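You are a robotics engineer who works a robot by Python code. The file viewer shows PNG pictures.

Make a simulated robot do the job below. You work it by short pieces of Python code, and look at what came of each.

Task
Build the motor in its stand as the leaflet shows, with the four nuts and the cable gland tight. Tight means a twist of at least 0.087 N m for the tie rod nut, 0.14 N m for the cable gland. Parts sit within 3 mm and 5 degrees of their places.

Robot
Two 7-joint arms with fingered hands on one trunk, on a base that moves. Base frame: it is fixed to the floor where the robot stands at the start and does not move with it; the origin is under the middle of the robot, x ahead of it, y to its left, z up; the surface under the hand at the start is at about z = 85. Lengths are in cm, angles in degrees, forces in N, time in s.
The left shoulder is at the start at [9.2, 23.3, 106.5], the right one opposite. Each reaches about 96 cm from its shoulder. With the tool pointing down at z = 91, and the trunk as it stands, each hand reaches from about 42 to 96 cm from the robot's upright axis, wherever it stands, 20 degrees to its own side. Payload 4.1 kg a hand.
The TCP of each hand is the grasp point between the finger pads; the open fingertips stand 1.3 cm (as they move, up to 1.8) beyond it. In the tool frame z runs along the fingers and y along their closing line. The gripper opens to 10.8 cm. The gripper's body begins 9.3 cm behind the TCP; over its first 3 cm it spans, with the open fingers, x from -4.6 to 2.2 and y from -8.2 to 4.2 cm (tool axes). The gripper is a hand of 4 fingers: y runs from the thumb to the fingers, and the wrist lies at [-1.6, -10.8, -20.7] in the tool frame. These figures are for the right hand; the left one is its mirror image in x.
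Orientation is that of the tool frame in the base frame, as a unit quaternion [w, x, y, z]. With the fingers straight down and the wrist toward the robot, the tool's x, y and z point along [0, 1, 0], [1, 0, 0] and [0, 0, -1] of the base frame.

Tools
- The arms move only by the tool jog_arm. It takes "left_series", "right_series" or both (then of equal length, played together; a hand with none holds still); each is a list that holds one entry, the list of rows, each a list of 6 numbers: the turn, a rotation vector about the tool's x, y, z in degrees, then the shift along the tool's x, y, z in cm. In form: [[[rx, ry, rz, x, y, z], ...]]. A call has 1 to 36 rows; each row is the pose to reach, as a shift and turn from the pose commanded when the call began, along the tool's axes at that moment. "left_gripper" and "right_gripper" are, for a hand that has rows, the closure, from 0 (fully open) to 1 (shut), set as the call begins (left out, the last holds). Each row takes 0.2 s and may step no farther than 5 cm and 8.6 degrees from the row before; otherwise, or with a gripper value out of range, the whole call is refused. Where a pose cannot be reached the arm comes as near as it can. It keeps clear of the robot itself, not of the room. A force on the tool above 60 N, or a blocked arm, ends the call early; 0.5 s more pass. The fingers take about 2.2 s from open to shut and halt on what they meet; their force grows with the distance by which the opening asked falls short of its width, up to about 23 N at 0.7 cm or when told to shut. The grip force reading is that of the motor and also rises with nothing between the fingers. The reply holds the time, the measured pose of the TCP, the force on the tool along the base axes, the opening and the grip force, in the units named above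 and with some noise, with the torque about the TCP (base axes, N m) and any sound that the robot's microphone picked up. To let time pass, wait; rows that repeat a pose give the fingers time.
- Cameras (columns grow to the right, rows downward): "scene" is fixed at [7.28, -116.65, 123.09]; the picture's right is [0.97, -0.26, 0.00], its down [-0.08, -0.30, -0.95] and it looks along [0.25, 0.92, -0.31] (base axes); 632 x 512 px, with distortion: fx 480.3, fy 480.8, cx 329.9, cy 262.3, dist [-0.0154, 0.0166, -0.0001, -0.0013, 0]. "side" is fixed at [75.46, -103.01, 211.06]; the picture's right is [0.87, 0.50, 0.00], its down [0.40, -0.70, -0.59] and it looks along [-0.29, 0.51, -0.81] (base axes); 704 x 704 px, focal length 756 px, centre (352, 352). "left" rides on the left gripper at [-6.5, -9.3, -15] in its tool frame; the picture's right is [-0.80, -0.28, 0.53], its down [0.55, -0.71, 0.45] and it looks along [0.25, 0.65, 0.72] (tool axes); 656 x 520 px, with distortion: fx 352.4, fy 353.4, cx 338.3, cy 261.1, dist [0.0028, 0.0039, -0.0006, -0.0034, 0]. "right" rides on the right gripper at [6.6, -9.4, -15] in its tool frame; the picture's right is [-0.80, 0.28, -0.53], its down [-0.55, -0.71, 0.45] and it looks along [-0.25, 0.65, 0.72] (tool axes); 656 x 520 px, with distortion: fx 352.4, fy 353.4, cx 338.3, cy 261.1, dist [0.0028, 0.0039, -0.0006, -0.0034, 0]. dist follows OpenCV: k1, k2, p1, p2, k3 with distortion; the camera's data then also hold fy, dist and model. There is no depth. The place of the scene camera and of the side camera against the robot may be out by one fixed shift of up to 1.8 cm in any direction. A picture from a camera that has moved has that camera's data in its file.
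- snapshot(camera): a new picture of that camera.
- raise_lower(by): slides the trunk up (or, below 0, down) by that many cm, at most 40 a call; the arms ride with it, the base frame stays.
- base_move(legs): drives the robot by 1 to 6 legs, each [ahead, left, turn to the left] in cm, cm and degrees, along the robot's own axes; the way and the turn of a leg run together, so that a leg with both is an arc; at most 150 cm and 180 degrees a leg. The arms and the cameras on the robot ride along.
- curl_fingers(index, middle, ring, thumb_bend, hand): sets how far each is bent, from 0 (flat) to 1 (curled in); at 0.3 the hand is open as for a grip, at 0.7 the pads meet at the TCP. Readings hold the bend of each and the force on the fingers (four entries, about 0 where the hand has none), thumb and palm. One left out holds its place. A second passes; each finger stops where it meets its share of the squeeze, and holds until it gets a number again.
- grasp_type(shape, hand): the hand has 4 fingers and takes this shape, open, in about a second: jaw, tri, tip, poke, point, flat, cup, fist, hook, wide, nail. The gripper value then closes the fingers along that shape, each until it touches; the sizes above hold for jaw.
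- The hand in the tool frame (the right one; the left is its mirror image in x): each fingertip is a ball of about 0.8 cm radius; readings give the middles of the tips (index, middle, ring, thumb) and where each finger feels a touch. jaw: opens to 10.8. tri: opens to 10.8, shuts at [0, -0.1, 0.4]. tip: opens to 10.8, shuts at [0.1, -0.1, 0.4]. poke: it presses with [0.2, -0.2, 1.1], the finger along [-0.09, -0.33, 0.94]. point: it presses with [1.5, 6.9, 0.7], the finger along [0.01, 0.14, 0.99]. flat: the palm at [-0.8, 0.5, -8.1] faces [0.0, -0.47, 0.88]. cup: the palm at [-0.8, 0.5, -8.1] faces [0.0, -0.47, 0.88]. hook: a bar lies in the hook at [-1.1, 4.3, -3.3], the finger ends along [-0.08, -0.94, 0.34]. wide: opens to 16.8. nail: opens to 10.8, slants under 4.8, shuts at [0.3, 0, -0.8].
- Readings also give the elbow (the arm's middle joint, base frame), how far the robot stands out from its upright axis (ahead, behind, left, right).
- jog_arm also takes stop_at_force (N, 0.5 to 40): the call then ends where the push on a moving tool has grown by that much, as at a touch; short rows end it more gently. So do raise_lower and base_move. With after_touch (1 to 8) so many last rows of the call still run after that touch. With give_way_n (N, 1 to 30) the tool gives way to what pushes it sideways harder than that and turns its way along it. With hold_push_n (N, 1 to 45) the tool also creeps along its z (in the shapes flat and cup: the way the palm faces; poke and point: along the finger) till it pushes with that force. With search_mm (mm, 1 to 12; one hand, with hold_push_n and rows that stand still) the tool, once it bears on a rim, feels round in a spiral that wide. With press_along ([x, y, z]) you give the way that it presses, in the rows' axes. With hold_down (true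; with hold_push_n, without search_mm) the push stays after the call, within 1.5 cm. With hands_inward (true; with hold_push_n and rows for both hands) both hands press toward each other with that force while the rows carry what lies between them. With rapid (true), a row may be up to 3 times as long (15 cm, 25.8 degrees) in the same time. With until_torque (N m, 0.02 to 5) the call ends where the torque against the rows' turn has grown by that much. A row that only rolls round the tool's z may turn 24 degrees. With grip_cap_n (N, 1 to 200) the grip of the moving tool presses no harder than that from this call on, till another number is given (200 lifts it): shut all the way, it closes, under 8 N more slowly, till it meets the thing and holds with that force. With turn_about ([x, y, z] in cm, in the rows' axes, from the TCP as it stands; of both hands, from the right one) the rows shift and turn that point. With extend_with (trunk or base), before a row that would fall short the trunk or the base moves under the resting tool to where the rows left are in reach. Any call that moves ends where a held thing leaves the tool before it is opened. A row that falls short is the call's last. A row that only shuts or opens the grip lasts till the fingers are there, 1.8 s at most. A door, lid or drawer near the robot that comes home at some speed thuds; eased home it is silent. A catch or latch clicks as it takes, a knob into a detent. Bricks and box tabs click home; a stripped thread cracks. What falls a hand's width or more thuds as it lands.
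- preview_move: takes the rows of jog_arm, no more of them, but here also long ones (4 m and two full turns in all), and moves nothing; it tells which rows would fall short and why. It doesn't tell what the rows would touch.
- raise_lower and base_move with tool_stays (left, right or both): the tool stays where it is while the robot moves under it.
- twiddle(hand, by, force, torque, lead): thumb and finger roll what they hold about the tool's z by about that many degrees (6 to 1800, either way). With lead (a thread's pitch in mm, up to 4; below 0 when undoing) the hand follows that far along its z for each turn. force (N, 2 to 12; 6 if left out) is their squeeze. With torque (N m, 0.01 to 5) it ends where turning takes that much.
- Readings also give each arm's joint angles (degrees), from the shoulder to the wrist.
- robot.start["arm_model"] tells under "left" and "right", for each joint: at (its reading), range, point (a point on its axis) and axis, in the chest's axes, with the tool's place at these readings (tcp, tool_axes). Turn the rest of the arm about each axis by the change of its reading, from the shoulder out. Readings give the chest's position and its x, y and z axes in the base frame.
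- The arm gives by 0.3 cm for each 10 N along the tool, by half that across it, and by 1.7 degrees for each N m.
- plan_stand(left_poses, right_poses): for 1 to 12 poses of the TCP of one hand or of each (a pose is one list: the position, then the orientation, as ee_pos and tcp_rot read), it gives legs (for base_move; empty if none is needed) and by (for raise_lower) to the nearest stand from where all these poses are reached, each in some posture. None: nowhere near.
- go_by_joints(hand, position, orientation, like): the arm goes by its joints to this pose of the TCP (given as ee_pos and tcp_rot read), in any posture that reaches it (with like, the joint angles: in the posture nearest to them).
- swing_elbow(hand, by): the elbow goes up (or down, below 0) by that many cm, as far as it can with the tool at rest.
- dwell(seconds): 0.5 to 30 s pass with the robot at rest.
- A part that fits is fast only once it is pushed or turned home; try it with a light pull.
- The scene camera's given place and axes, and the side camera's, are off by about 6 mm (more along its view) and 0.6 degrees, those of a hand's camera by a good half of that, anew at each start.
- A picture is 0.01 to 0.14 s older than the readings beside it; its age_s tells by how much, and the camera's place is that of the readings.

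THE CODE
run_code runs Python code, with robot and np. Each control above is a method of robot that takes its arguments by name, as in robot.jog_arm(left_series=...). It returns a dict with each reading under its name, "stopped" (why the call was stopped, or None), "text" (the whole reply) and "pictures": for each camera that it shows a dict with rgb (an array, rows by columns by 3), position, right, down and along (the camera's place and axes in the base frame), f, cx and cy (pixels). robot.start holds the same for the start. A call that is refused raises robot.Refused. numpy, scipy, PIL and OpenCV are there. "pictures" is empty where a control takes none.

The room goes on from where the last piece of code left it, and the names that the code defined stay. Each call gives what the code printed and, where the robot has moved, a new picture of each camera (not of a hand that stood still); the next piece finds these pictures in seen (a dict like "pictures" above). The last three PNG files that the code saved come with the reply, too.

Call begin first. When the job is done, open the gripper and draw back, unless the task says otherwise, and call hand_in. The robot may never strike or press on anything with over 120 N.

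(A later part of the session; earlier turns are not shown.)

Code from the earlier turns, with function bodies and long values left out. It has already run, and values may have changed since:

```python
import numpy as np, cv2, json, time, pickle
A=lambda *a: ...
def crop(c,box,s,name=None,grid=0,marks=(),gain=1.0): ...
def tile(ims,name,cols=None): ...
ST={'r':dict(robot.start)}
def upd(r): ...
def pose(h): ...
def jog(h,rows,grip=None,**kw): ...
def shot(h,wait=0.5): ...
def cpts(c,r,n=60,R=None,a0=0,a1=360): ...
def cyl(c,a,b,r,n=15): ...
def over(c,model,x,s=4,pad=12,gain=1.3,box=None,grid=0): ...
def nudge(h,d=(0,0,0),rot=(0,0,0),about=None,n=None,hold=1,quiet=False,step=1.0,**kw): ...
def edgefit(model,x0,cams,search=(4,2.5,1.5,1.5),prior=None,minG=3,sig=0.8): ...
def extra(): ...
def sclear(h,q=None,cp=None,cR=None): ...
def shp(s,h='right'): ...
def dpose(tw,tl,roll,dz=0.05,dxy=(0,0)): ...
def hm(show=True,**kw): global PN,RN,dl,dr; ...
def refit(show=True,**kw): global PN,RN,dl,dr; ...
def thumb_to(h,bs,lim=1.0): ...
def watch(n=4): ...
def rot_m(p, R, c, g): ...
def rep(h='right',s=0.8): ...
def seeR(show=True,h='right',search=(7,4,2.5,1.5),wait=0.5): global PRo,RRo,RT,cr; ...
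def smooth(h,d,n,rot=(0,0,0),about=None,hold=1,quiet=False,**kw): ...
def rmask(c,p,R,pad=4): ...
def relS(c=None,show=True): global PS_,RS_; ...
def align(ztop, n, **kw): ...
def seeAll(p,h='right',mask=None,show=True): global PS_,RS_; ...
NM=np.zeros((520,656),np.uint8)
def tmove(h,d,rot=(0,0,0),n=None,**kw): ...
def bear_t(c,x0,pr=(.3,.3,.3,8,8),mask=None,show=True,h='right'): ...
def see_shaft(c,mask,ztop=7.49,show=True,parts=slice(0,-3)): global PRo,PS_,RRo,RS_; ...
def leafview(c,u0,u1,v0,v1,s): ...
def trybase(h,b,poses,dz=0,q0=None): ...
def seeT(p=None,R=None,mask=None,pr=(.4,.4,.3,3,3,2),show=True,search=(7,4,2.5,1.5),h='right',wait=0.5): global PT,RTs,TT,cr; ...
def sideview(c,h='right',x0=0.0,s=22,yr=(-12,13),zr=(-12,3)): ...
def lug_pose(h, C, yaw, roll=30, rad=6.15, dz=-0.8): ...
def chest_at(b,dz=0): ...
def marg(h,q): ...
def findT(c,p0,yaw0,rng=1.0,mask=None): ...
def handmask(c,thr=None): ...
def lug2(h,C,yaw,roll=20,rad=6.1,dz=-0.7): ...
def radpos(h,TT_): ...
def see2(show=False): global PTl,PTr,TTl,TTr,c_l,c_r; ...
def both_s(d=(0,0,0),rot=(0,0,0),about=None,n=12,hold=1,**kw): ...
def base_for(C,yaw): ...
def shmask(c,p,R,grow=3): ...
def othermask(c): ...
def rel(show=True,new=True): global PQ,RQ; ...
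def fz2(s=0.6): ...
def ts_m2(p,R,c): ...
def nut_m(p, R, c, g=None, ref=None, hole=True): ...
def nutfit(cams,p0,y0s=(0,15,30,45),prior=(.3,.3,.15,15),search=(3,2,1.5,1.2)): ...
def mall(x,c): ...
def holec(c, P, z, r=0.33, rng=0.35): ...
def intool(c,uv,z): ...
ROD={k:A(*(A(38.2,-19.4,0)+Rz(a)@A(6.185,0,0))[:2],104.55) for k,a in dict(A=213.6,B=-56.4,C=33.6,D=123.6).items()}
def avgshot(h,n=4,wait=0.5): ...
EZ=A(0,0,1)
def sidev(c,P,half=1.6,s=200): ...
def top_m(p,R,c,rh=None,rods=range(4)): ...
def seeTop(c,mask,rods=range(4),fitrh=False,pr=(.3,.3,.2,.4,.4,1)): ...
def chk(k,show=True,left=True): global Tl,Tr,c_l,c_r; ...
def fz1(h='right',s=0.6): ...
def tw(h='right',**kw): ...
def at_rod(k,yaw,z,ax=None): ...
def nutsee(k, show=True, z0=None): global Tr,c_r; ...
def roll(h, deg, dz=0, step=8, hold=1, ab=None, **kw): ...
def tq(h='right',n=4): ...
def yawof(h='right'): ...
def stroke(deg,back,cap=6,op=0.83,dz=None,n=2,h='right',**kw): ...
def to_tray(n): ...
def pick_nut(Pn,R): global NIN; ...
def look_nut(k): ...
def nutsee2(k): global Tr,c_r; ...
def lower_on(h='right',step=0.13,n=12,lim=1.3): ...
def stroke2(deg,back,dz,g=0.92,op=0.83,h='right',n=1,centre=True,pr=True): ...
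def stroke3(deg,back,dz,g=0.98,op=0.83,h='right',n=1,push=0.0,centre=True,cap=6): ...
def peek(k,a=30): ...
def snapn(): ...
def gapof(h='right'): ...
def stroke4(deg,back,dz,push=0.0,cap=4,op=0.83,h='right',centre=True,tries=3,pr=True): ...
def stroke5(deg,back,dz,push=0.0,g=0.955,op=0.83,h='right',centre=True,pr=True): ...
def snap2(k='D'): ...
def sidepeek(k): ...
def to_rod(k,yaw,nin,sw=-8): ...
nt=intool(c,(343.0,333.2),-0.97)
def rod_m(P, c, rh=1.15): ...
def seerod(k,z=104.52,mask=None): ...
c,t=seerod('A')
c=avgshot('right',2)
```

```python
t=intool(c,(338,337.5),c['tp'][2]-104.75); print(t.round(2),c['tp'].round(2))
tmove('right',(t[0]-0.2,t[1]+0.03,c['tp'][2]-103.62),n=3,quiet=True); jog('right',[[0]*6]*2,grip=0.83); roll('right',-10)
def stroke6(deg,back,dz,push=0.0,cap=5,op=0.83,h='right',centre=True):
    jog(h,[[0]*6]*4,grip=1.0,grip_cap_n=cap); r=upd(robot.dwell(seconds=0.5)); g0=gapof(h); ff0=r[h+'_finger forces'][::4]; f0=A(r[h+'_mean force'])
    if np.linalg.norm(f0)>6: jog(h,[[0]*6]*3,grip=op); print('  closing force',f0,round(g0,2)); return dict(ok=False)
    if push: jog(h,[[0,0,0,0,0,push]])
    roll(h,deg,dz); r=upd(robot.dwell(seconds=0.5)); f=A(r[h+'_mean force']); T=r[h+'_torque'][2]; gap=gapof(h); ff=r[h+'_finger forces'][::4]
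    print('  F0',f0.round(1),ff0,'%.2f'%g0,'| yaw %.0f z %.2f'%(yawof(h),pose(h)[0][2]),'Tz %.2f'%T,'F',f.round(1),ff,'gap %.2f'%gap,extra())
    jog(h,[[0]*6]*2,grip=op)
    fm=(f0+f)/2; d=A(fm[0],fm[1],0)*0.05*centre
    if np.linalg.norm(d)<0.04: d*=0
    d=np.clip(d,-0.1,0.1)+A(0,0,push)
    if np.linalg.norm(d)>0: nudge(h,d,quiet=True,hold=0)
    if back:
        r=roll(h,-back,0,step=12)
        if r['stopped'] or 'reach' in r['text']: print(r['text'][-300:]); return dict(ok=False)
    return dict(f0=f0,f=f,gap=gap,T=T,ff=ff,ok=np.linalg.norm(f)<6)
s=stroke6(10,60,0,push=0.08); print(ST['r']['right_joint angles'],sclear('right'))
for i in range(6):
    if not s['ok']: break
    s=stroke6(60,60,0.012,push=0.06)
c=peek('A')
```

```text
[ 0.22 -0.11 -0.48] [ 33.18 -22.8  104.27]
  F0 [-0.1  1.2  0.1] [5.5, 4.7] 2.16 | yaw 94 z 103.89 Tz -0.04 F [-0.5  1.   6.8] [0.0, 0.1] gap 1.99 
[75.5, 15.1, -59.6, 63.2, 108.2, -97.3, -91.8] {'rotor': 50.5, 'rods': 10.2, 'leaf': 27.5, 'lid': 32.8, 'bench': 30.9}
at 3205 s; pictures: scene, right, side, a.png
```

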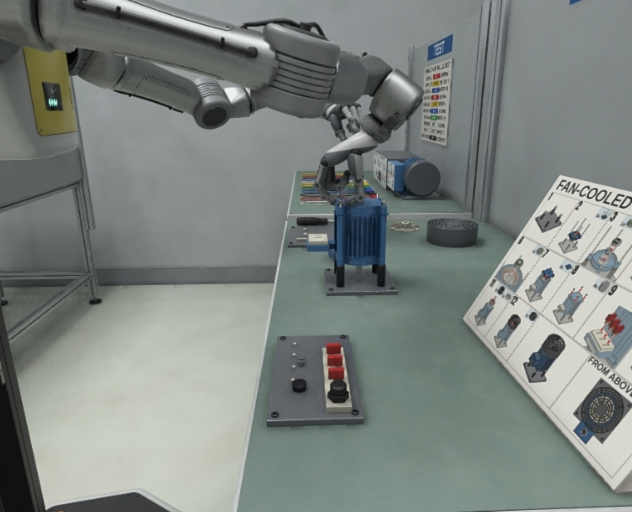

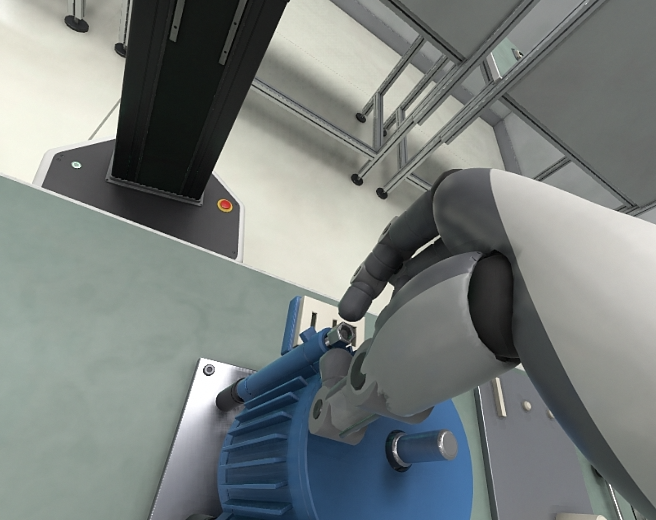

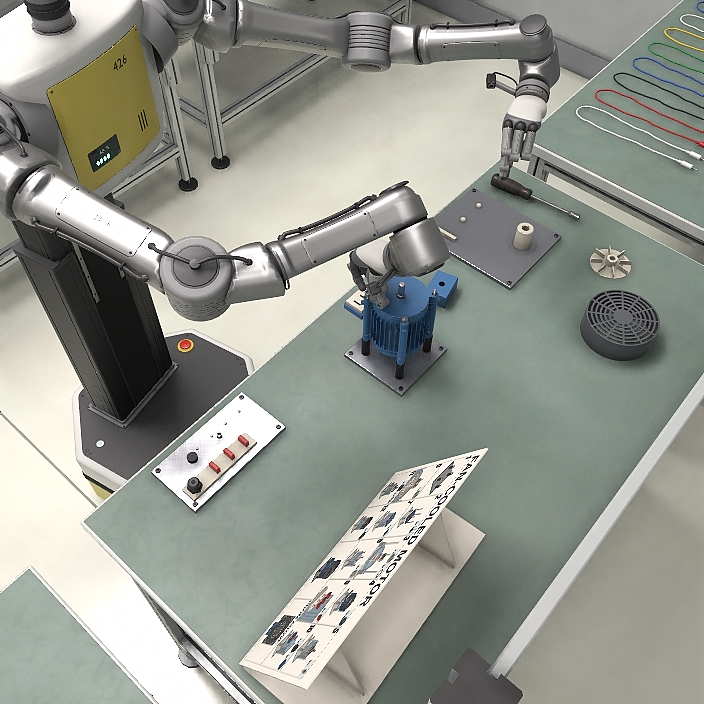

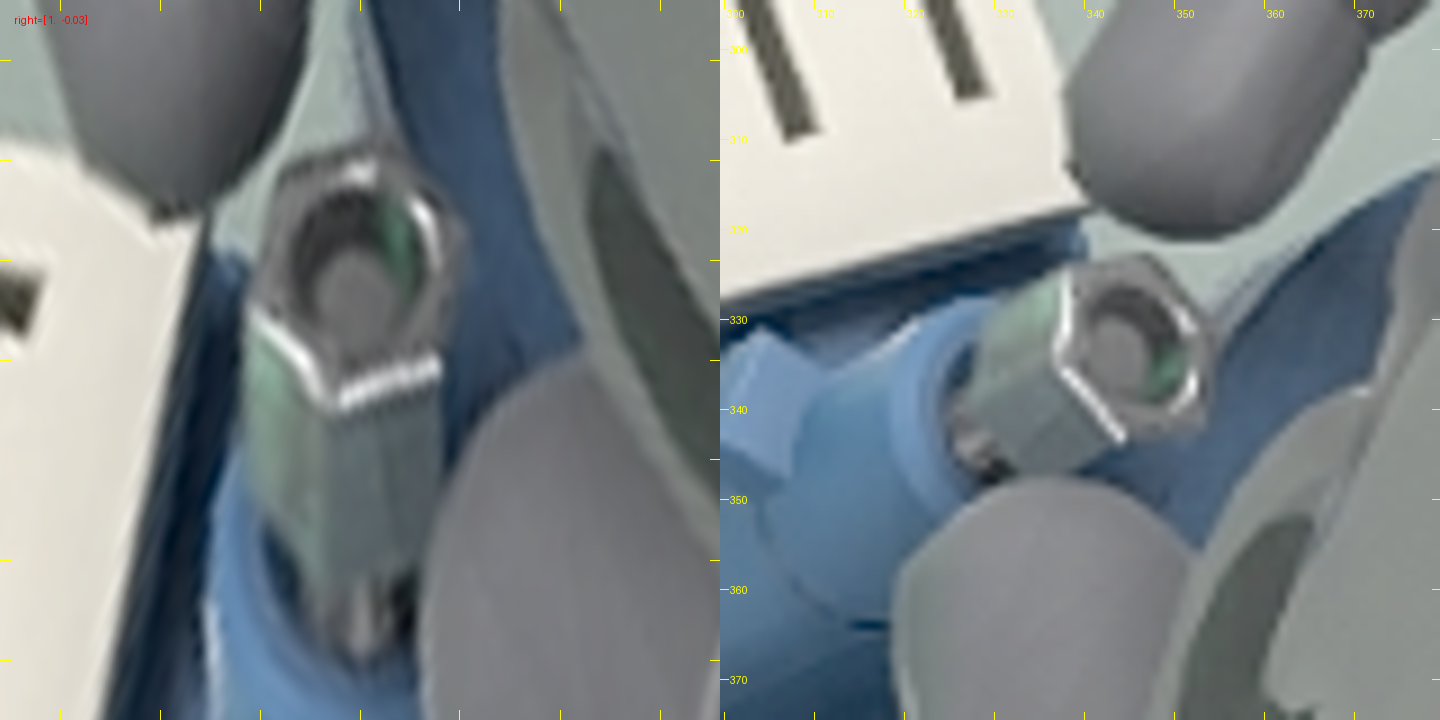

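```python
NTn=A(0.22,-0.03,0); NT=A(0.04,-0.06,0)
roll('right',30,ab=NTn); c=avgshot('right',2); PA=holec(c,ROD['A'],104.75); tA=(PA-c['tp'])@c['tR']; print(PA,tA.round(2))
z0=c['tp'][2]
tmove('right',(tA[0]-NT[0],tA[1]-NT[1],-5),n=4,quiet=True); shp('tip','right'); jog('right',[[0]*6]*4,grip=0.83)
tmove('right',(0,0,5-(104.75-z0)),n=8); 
roll('right',yawof()-108)
c=avgshot('right',2); P2=holec(c,PA,104.75); print(((P2-c['tp'])@c['tR']).round(2)); tile([sidev(c,ROD['A']+A(0,0,-0.3),1.8),crop(c,(290,300,370,380),9,gain=1.6,grid=10)],'a.png')
s=stroke6(14,60,0,push=0.08); rep()
```

```text
[ 33.01 -22.86 104.75] [ 0.16 -0.02 -1.05]
[r] t=3214 p=[ 33.05 -22.5  104.69] yaw=124.6 tilt=0.1 F=[ 0.  -0.1  0.3] T=[0.   0.02 0.01] w=1.85 g=0.2 ff=[0.0, 0.1, 0.0, 0.0, 0.1, 0.0]  
[ 0.04 -0.04  0.  ]
  F0 [0.3 0.2 0.4] [4.8, 4.7] 2.30 | yaw 94 z 104.59 Tz -0.01 F [-2.   0.9  5.4] [4.3, 2.8] gap 1.47 
  F [0.11, -0.35, 0.54] T [-0.02  0.03  0.01] w 1.86 g 0.0 ff [0.0, 0.0, 0.0, 0.0, 0.3, 0.1] 
     tips [[0.03, 1.68, 0.41], [-0.91, -0.4, -5.16], [-2.62, -0.68, -6.0], [-0.13, -1.82, 0.31]] touch None
at 3226 s; pictures: scene, right, side, a.png
```

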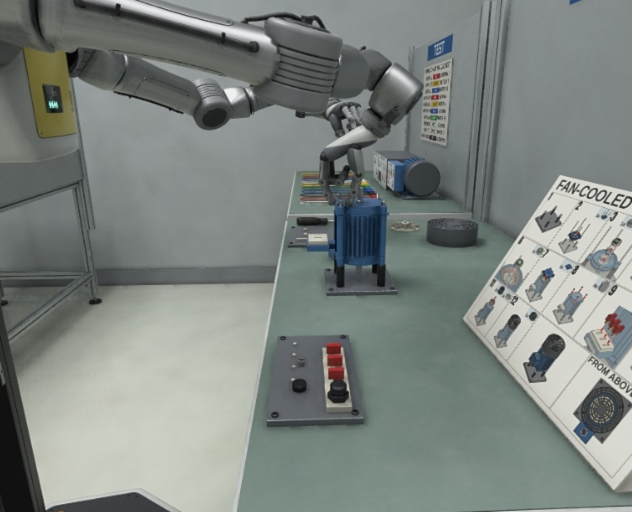

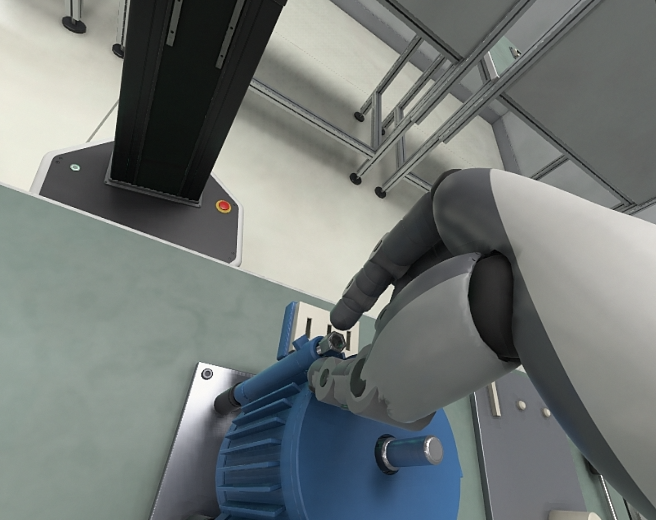

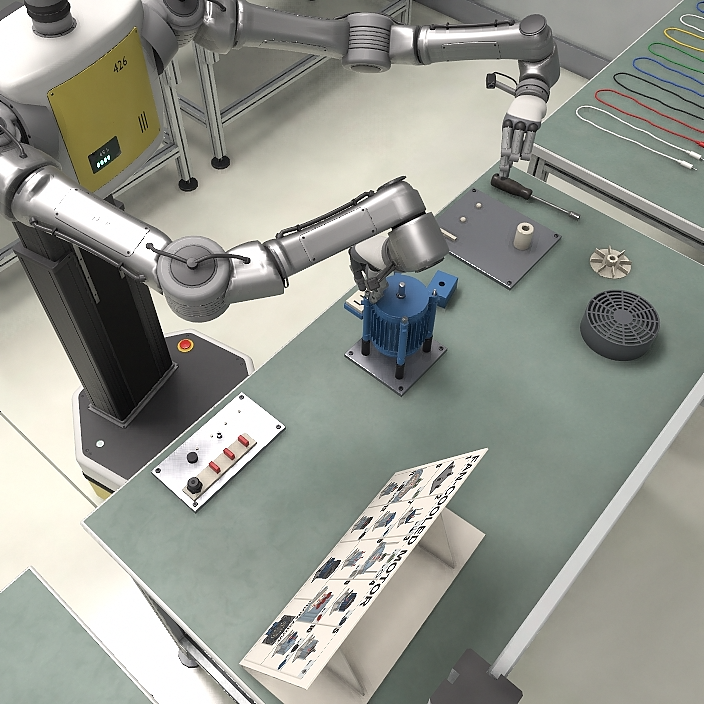

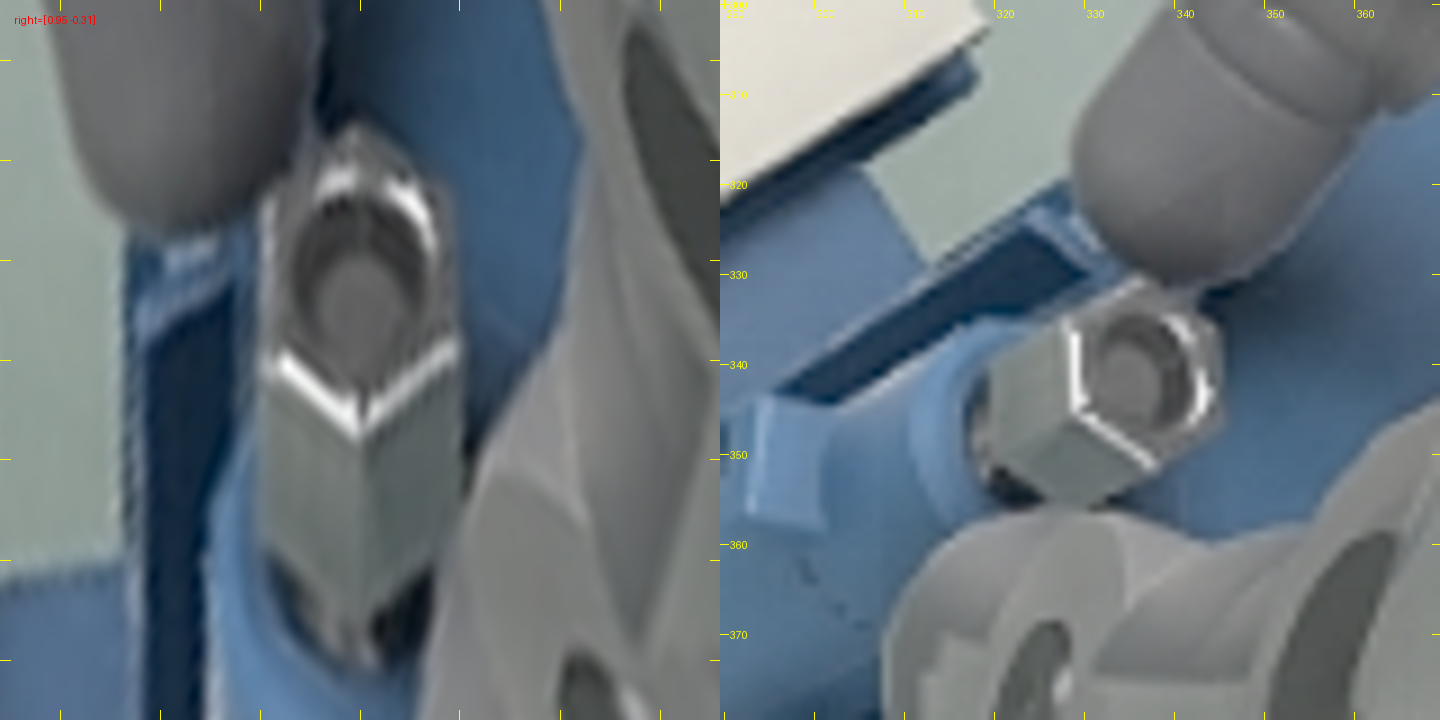

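```python
nudge('right',(0,0,0.08),quiet=True); roll('right',-5)
for i in range(4):
    s=stroke6(60,60,0.0)
    if not s['ok']: break
roll('right',35); c=avgshot('right',2); tile([sidev(c,ROD['A']+A(0,0,-0.3),1.8),crop(c,(290,300,370,380),9,gain=1.6,grid=10)],'a.png'); roll('right',-35)
```

```text
F0 [ 1.4 -0.7  2.6] [1.6, 3.4] 1.63 | yaw 99 z 104.78 Tz -0.01 F [-0.2 -1.8  2.1] [2.6, 4.5] gap 1.69 
  F0 [-0.2  0.5  0.4] [4.7, 4.6] 2.20 | yaw 98 z 105.57 Tz 0.00 F [-2.9 -0.7 17.2] [1.1, 1.6] gap 0.95
at 3250 s; pictures: scene, right, side, a.png
```

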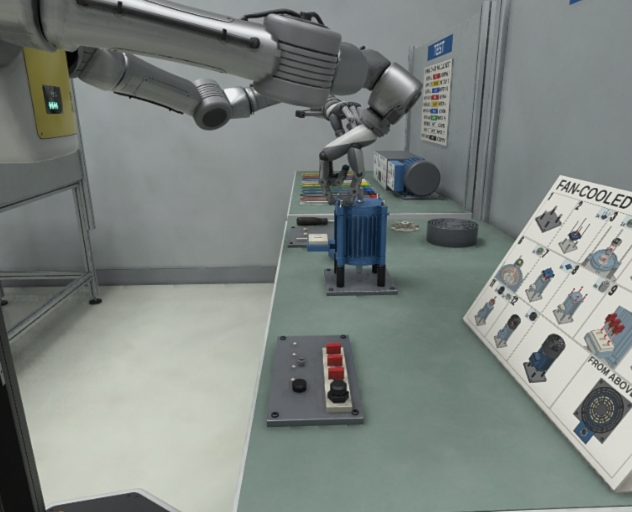

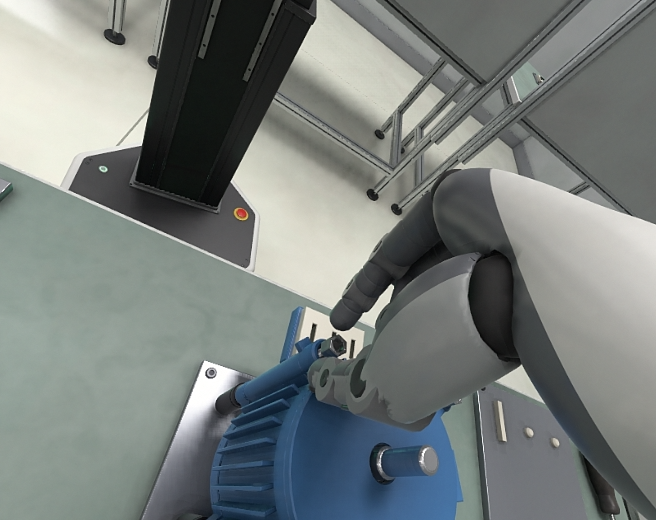

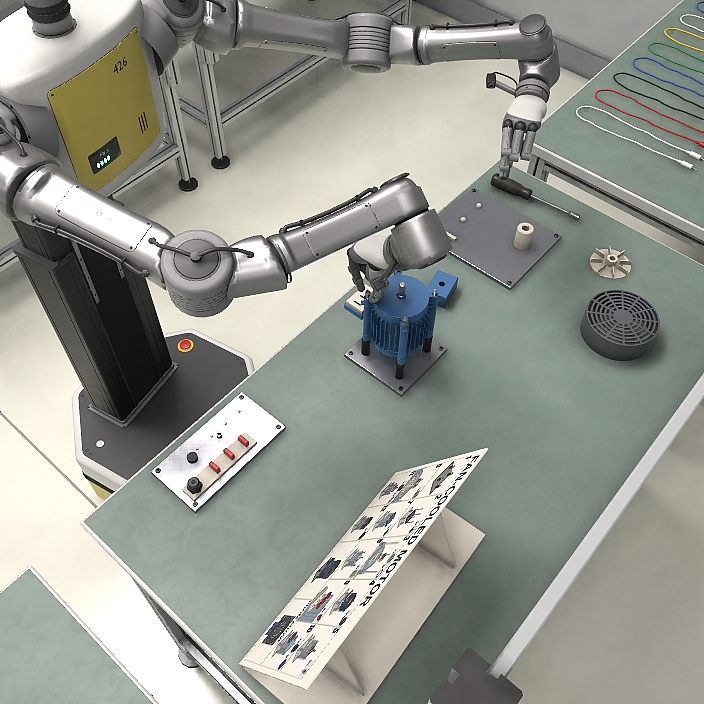

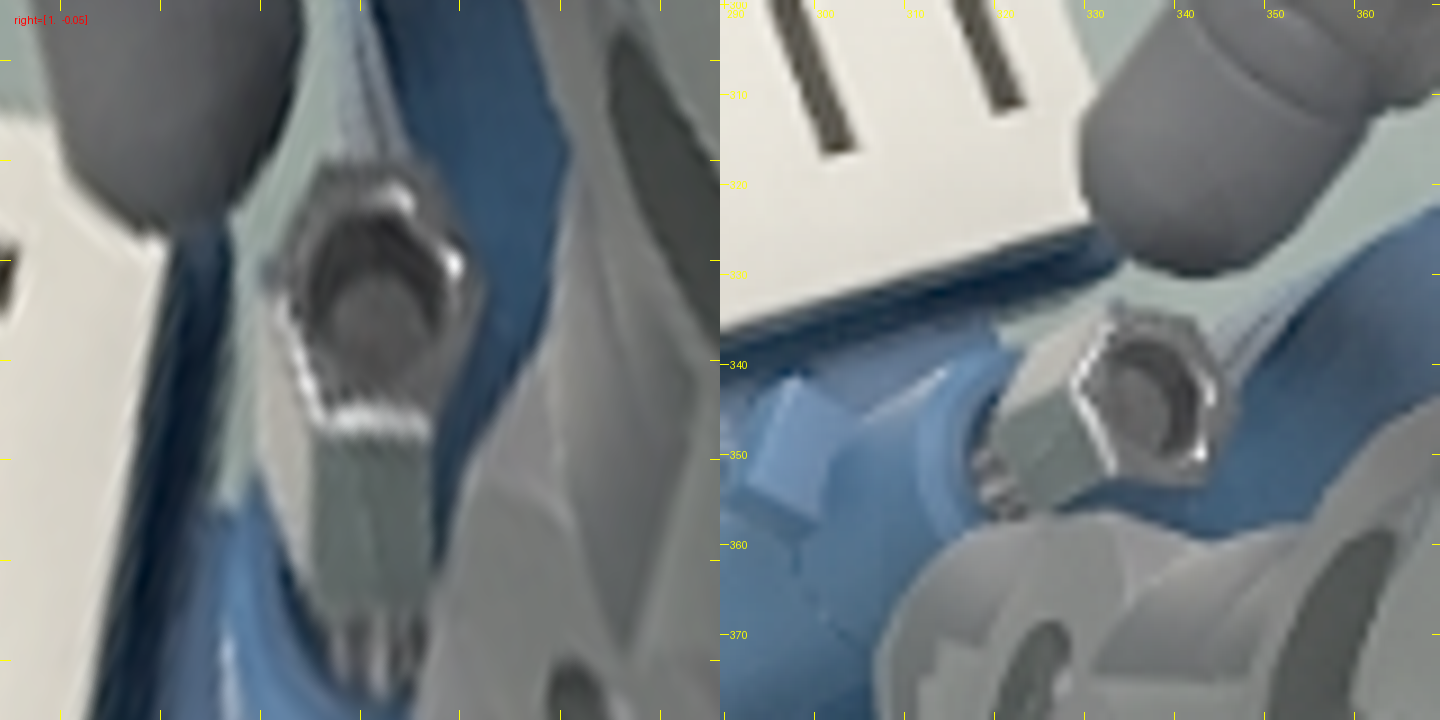

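```python
z=np.mean([pose('right')[0][2],c['tp'][2]]); print(z); nudge('right',(0,0,104.62-z),quiet=True)
roll('right',yawof()-147)
s=stroke5(53,60,0.0,g=0.95)
for i in range(6):
    if not s['ok']: break
    s=stroke5(60,60,0.0,g=0.95)
def peek2(k,a=30):
    roll('right',a); c=avgshot('right',2); tile([sidev(c,ROD[k]+A(0,0,-0.3),1.8),crop(c,(290,300,370,380),9,gain=1.6,grid=10)],'a.png'); roll('right',-a); return c
c=peek2('A')
```

```text
104.77679344831839
  closing force [ 0.41 -0.8  16.49]
at 3259 s; pictures: scene, right, side, a.png
```

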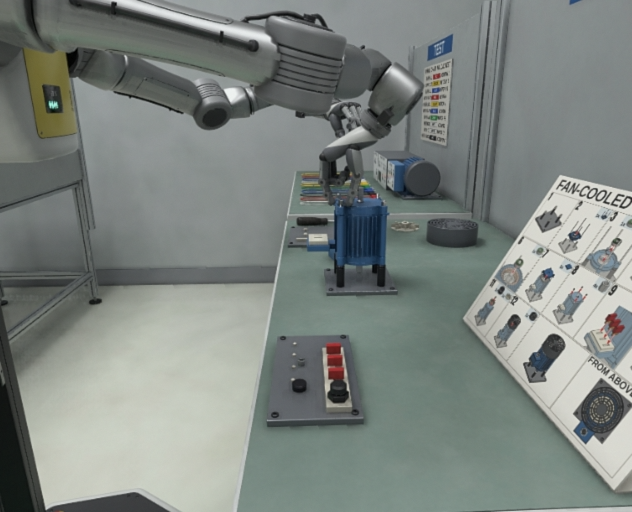

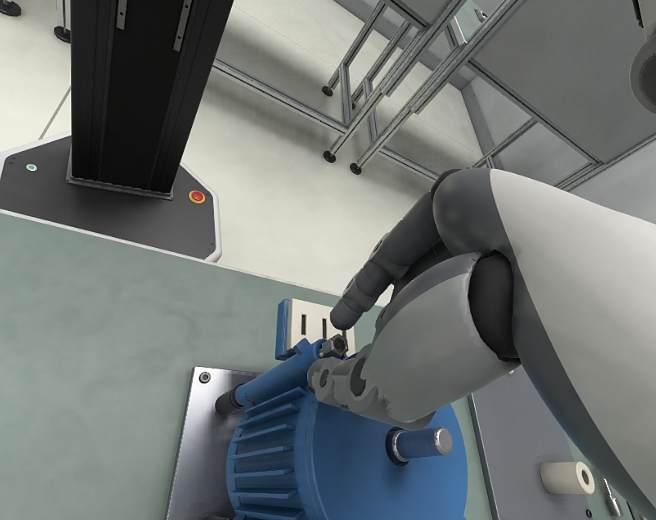

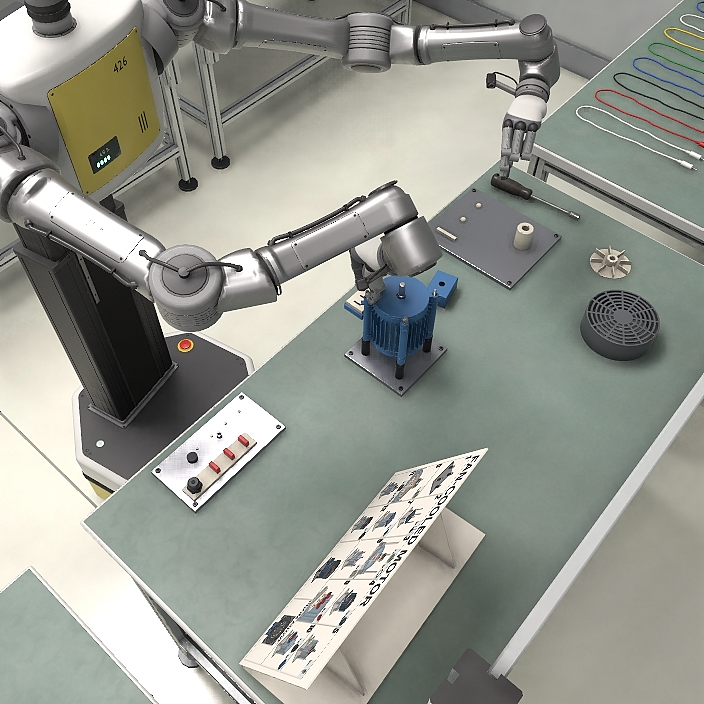

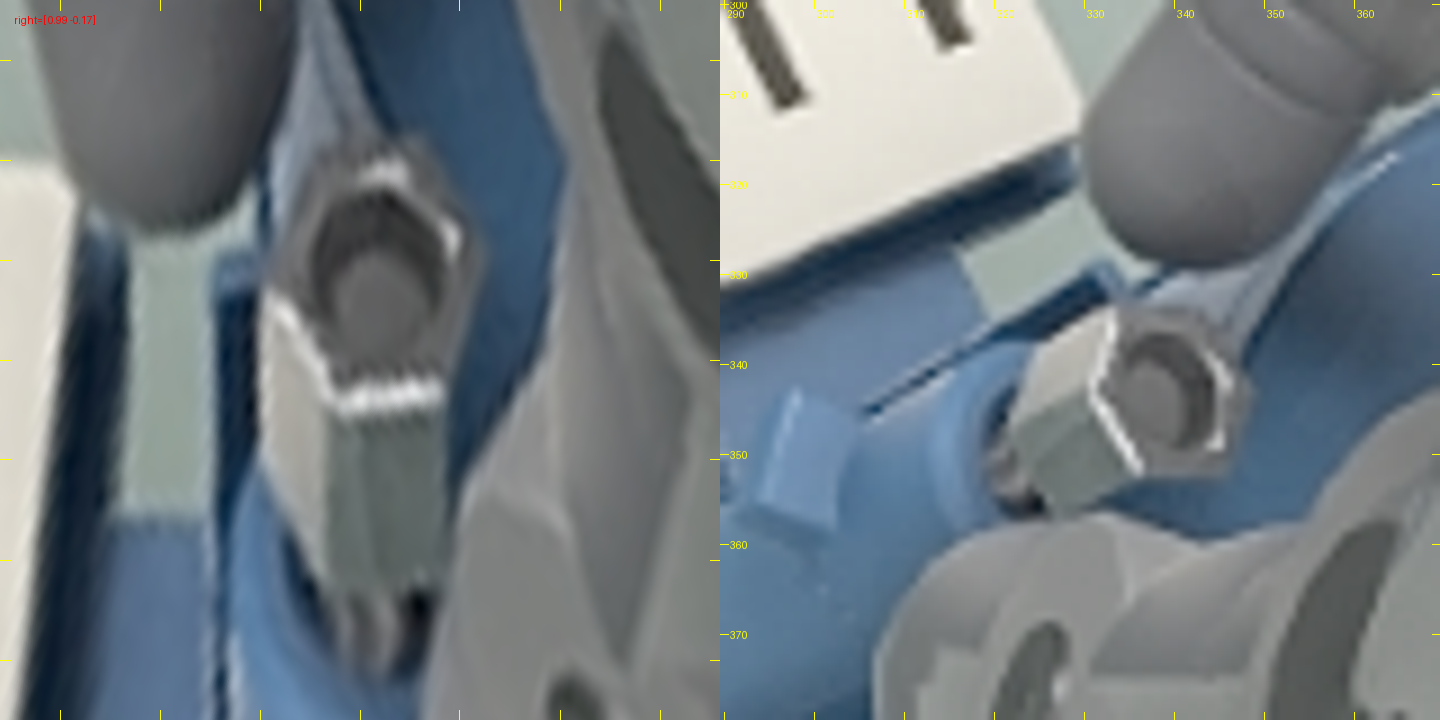

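```python
roll('right',yawof()-127); nudge('right',(0,0,0.12),quiet=True); ims=[]
for g in (0.83,0.87,0.9,0.925,0.95):
    ST['r'].pop('right_touch',None)
    jog('right',[[0]*6]*3,grip=g); r=upd(robot.dwell(seconds=0.6))
    print(g,pose('right')[0].round(2),r['right_mean force'],r['right_finger forces'],r['right_fingertips'][0],r['right_fingertips'][3],r.get('right_touch'))
    c=shot('right',0); ims.append(crop(c,(290,300,370,380),7,gain=1.6))
    if np.linalg.norm(r['right_mean force'])>4: break
tile(ims,'a.png',cols=3)
```

```text
0.83 [ 32.98 -22.54 104.65] [-0.4, -0.02, 0.1] [0.0, 0.0, 0.0, 0.0, 0.1, 0.1] [-0.06, 1.63, 0.37] [-0.07, -1.78, 0.43] None
0.87 [ 32.98 -22.53 104.65] [0.11, 0.27, -0.06] [0.0, 0.0, 0.1, 0.0, 0.0, 0.0] [0.16, 1.42, 0.48] [-0.04, -1.62, 0.27] None
0.9 [ 32.98 -22.54 104.65] [0.12, -0.37, 0.25] [0.0, 0.0, 0.0, 0.1, 0.3, 0.0] [0.09, 1.33, 0.42] [-0.12, -1.53, 0.33] None
0.925 [ 32.99 -22.59 104.66] [0.77, -1.34, 0.15] [5.2, 0.0, 0.0, 0.0, 6.9, 0.1] [0.11, 0.94, 0.37] [0.04, -1.22, 0.34] [[0.04, 0.45, 0.41], None, None, [-0.01, -0.56, 0.24]]
0.95 [ 32.99 -22.57 104.64] [0.39, -1.14, -0.01] [5.8, 0.0, 0.0, 0.1, 7.1, 0.0] [0.07, 1.07, 0.27] [0.04, -1.22, 0.34] [[0.02, 0.38, 0.29], None, None, [-0.06, -0.66, 0.36]]
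at 3269 s; pictures: scene, right, side, a.png
```

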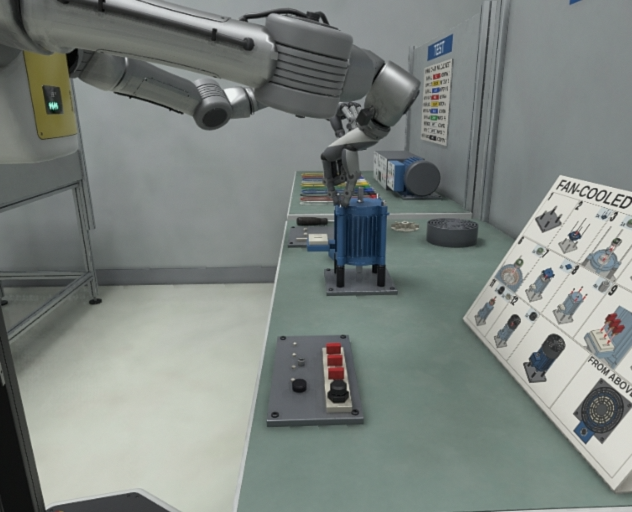

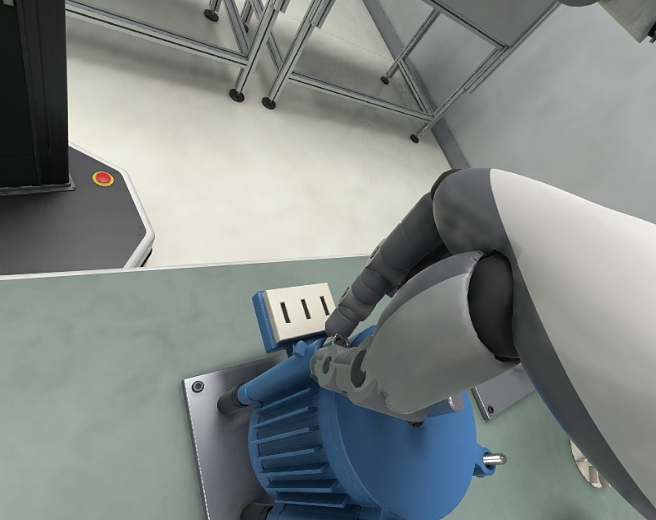

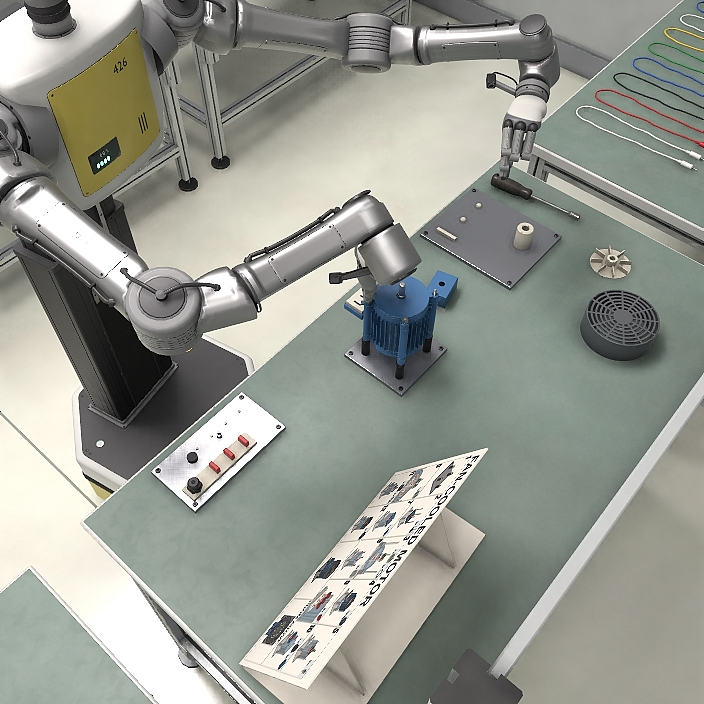

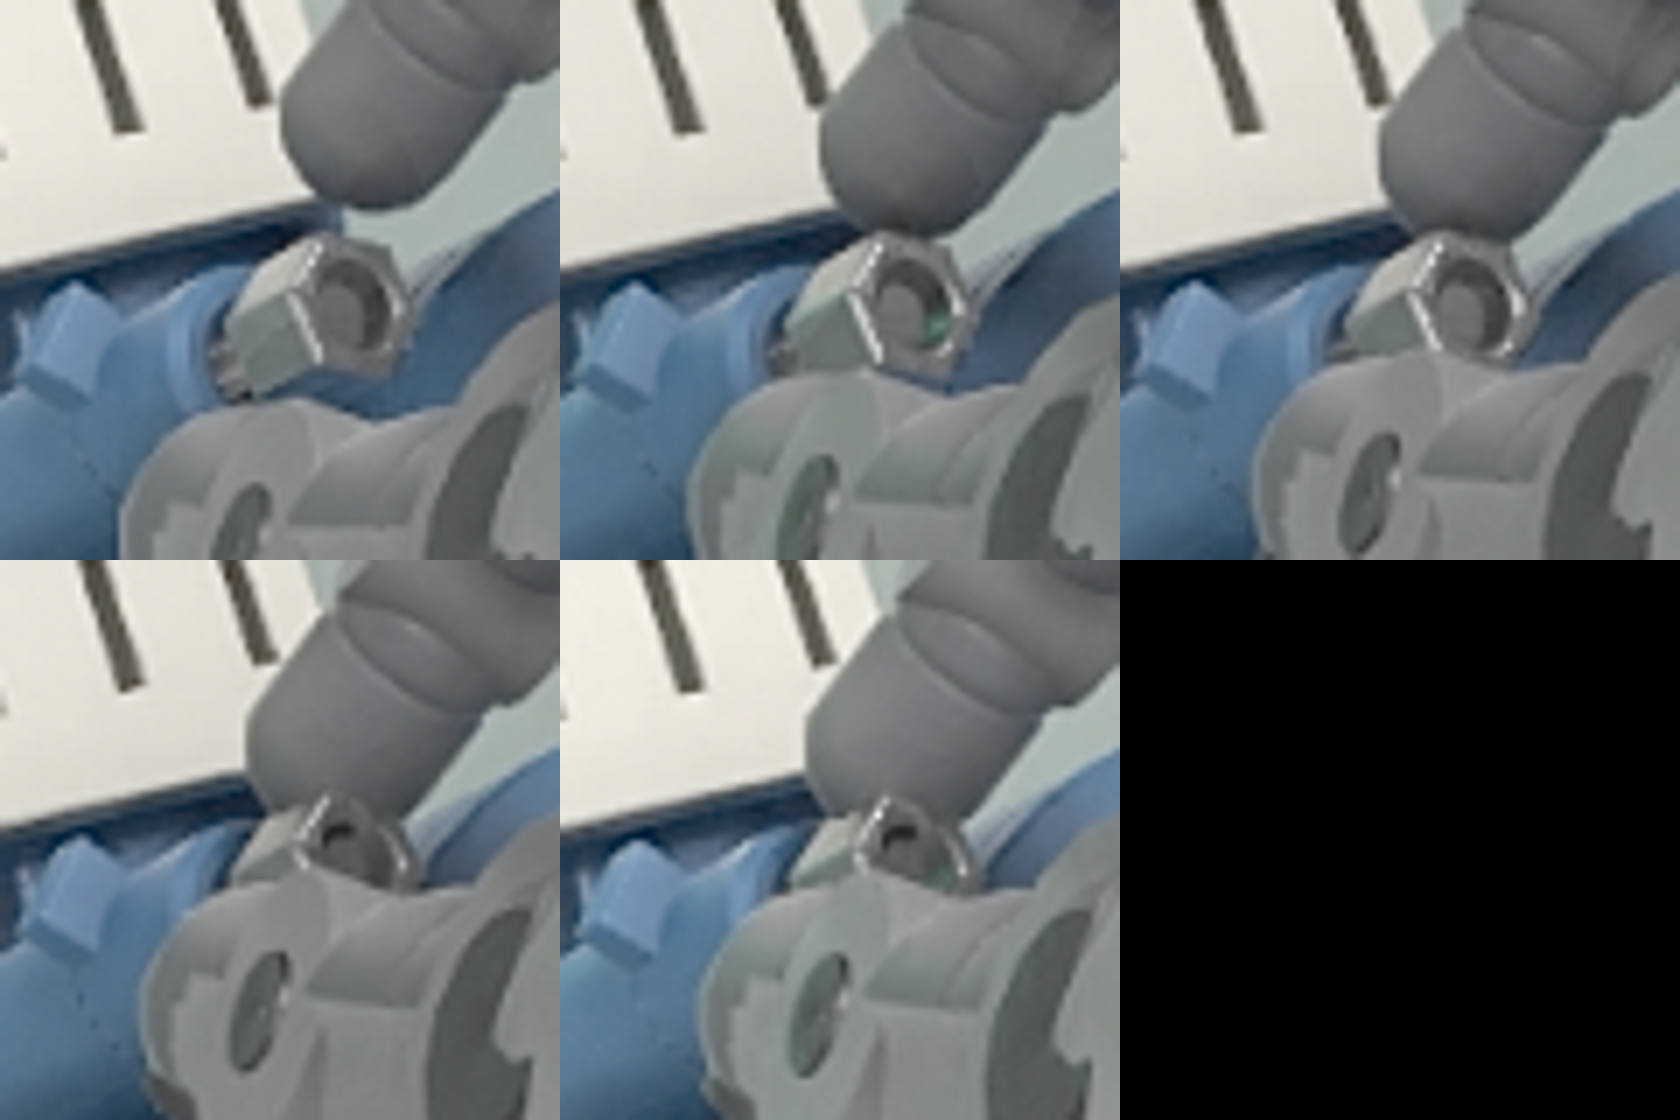

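```python
jog('right',[[0]*6]*3,grip=0.83); roll('right',yawof()-147); nudge('right',(0,0,0.08),quiet=True)
def stroke7(deg,back,dz,push=0.0,cap=2.5,g=0.95,op=0.83,h='right',centre=True):
    jog(h,[[0]*6]*4,grip=g,grip_cap_n=cap); r=upd(robot.dwell(seconds=0.5)); g0=gapof(h); ff0=r[h+'_finger forces'][::4]; f0=A(r[h+'_mean force'])
    if np.linalg.norm(f0)>5: jog(h,[[0]*6]*3,grip=op); print('  closing force',f0,round(g0,2)); return dict(ok=False)
    if push: jog(h,[[0,0,0,0,0,push]])
    roll(h,deg,dz); r=upd(robot.dwell(seconds=0.5)); f=A(r[h+'_mean force']); T=r[h+'_torque'][2]; gap=gapof(h); ff=r[h+'_finger forces'][::4]
    print('  F0',f0.round(1),ff0,'%.2f'%g0,'| yaw %.0f z %.2f'%(yawof(h),pose(h)[0][2]),'Tz %.2f'%T,'F',f.round(1),ff,'gap %.2f'%gap,extra())
    jog(h,[[0]*6]*2,grip=op)
    fm=(f0+f)/2; d=A(fm[0],fm[1],0)*0.06*centre
    if np.linalg.norm(d)<0.04: d*=0
    d=np.clip(d,-0.1,0.1)+A(0,0,push)
    if np.linalg.norm(d)>0: nudge(h,d,quiet=True,hold=0)
    if back:
        r=roll(h,-back,0,step=12)
        if r['stopped'] or 'reach' in r['text']: print(r['text'][-300:]); return dict(ok=False)
    return dict(f0=f0,f=f,gap=gap,T=T,ff=ff,ok=np.linalg.norm(f)<5)
s=stroke7(53,60,0.0)
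for i in range(6):
    if not s['ok']: break
    s=stroke7(60,60,0.0)
c=peek2('A')
```

```text
F0 [-0.8  0.4  0.1] [2.1, 1.3] 2.41 | yaw 94 z 104.88 Tz 0.01 F [-1.   0.2  0.3] [2.4, 1.7] gap 2.41 
  F0 [ 0.2 -0.9  0.7] [1.6, 2.3] 2.38 | yaw 94 z 104.84 Tz -0.01 F [-1.7  0.9  0.2] [3.2, 1.7] gap 2.24 
  F0 [ 1.  -0.5 -0.3] [1.2, 2.2] 2.44 | yaw 94 z 104.89 Tz 0.02 F [-0.8  1.2  0.2] [2.7, 1.3] gap 2.44 
  F0 [ 1.8 -0.4  0.5] [0.9, 2.7] 2.26 | yaw 94 z 104.79 Tz 0.01 F [-0.9  0.9  0. ] [3.0, 1.6] gap 2.32 
  F0 [ 2.  -1.2  0.2] [0.6, 2.7] 2.48 | yaw 94 z 104.76 Tz 0.00 F [-1.8 -0.1 -0. ] [2.4, 1.9] gap 2.32 
  F0 [ 2.5 -1.2  0.5] [0.7, 3.2] 2.55 | yaw 94 z 104.78 Tz 0.00 F [-0.2 -1.3  0.4] [1.1, 2.1] gap 2.41 
  F0 [ 1.6 -1.2  0.3] [1.1, 3.3] 2.53 | yaw 94 z 104.76 Tz 0.00 F [-0.7 -0.7  0. ] [2.1, 2.2] gap 2.30
at 3332 s; pictures: scene, right, side, a.png
```

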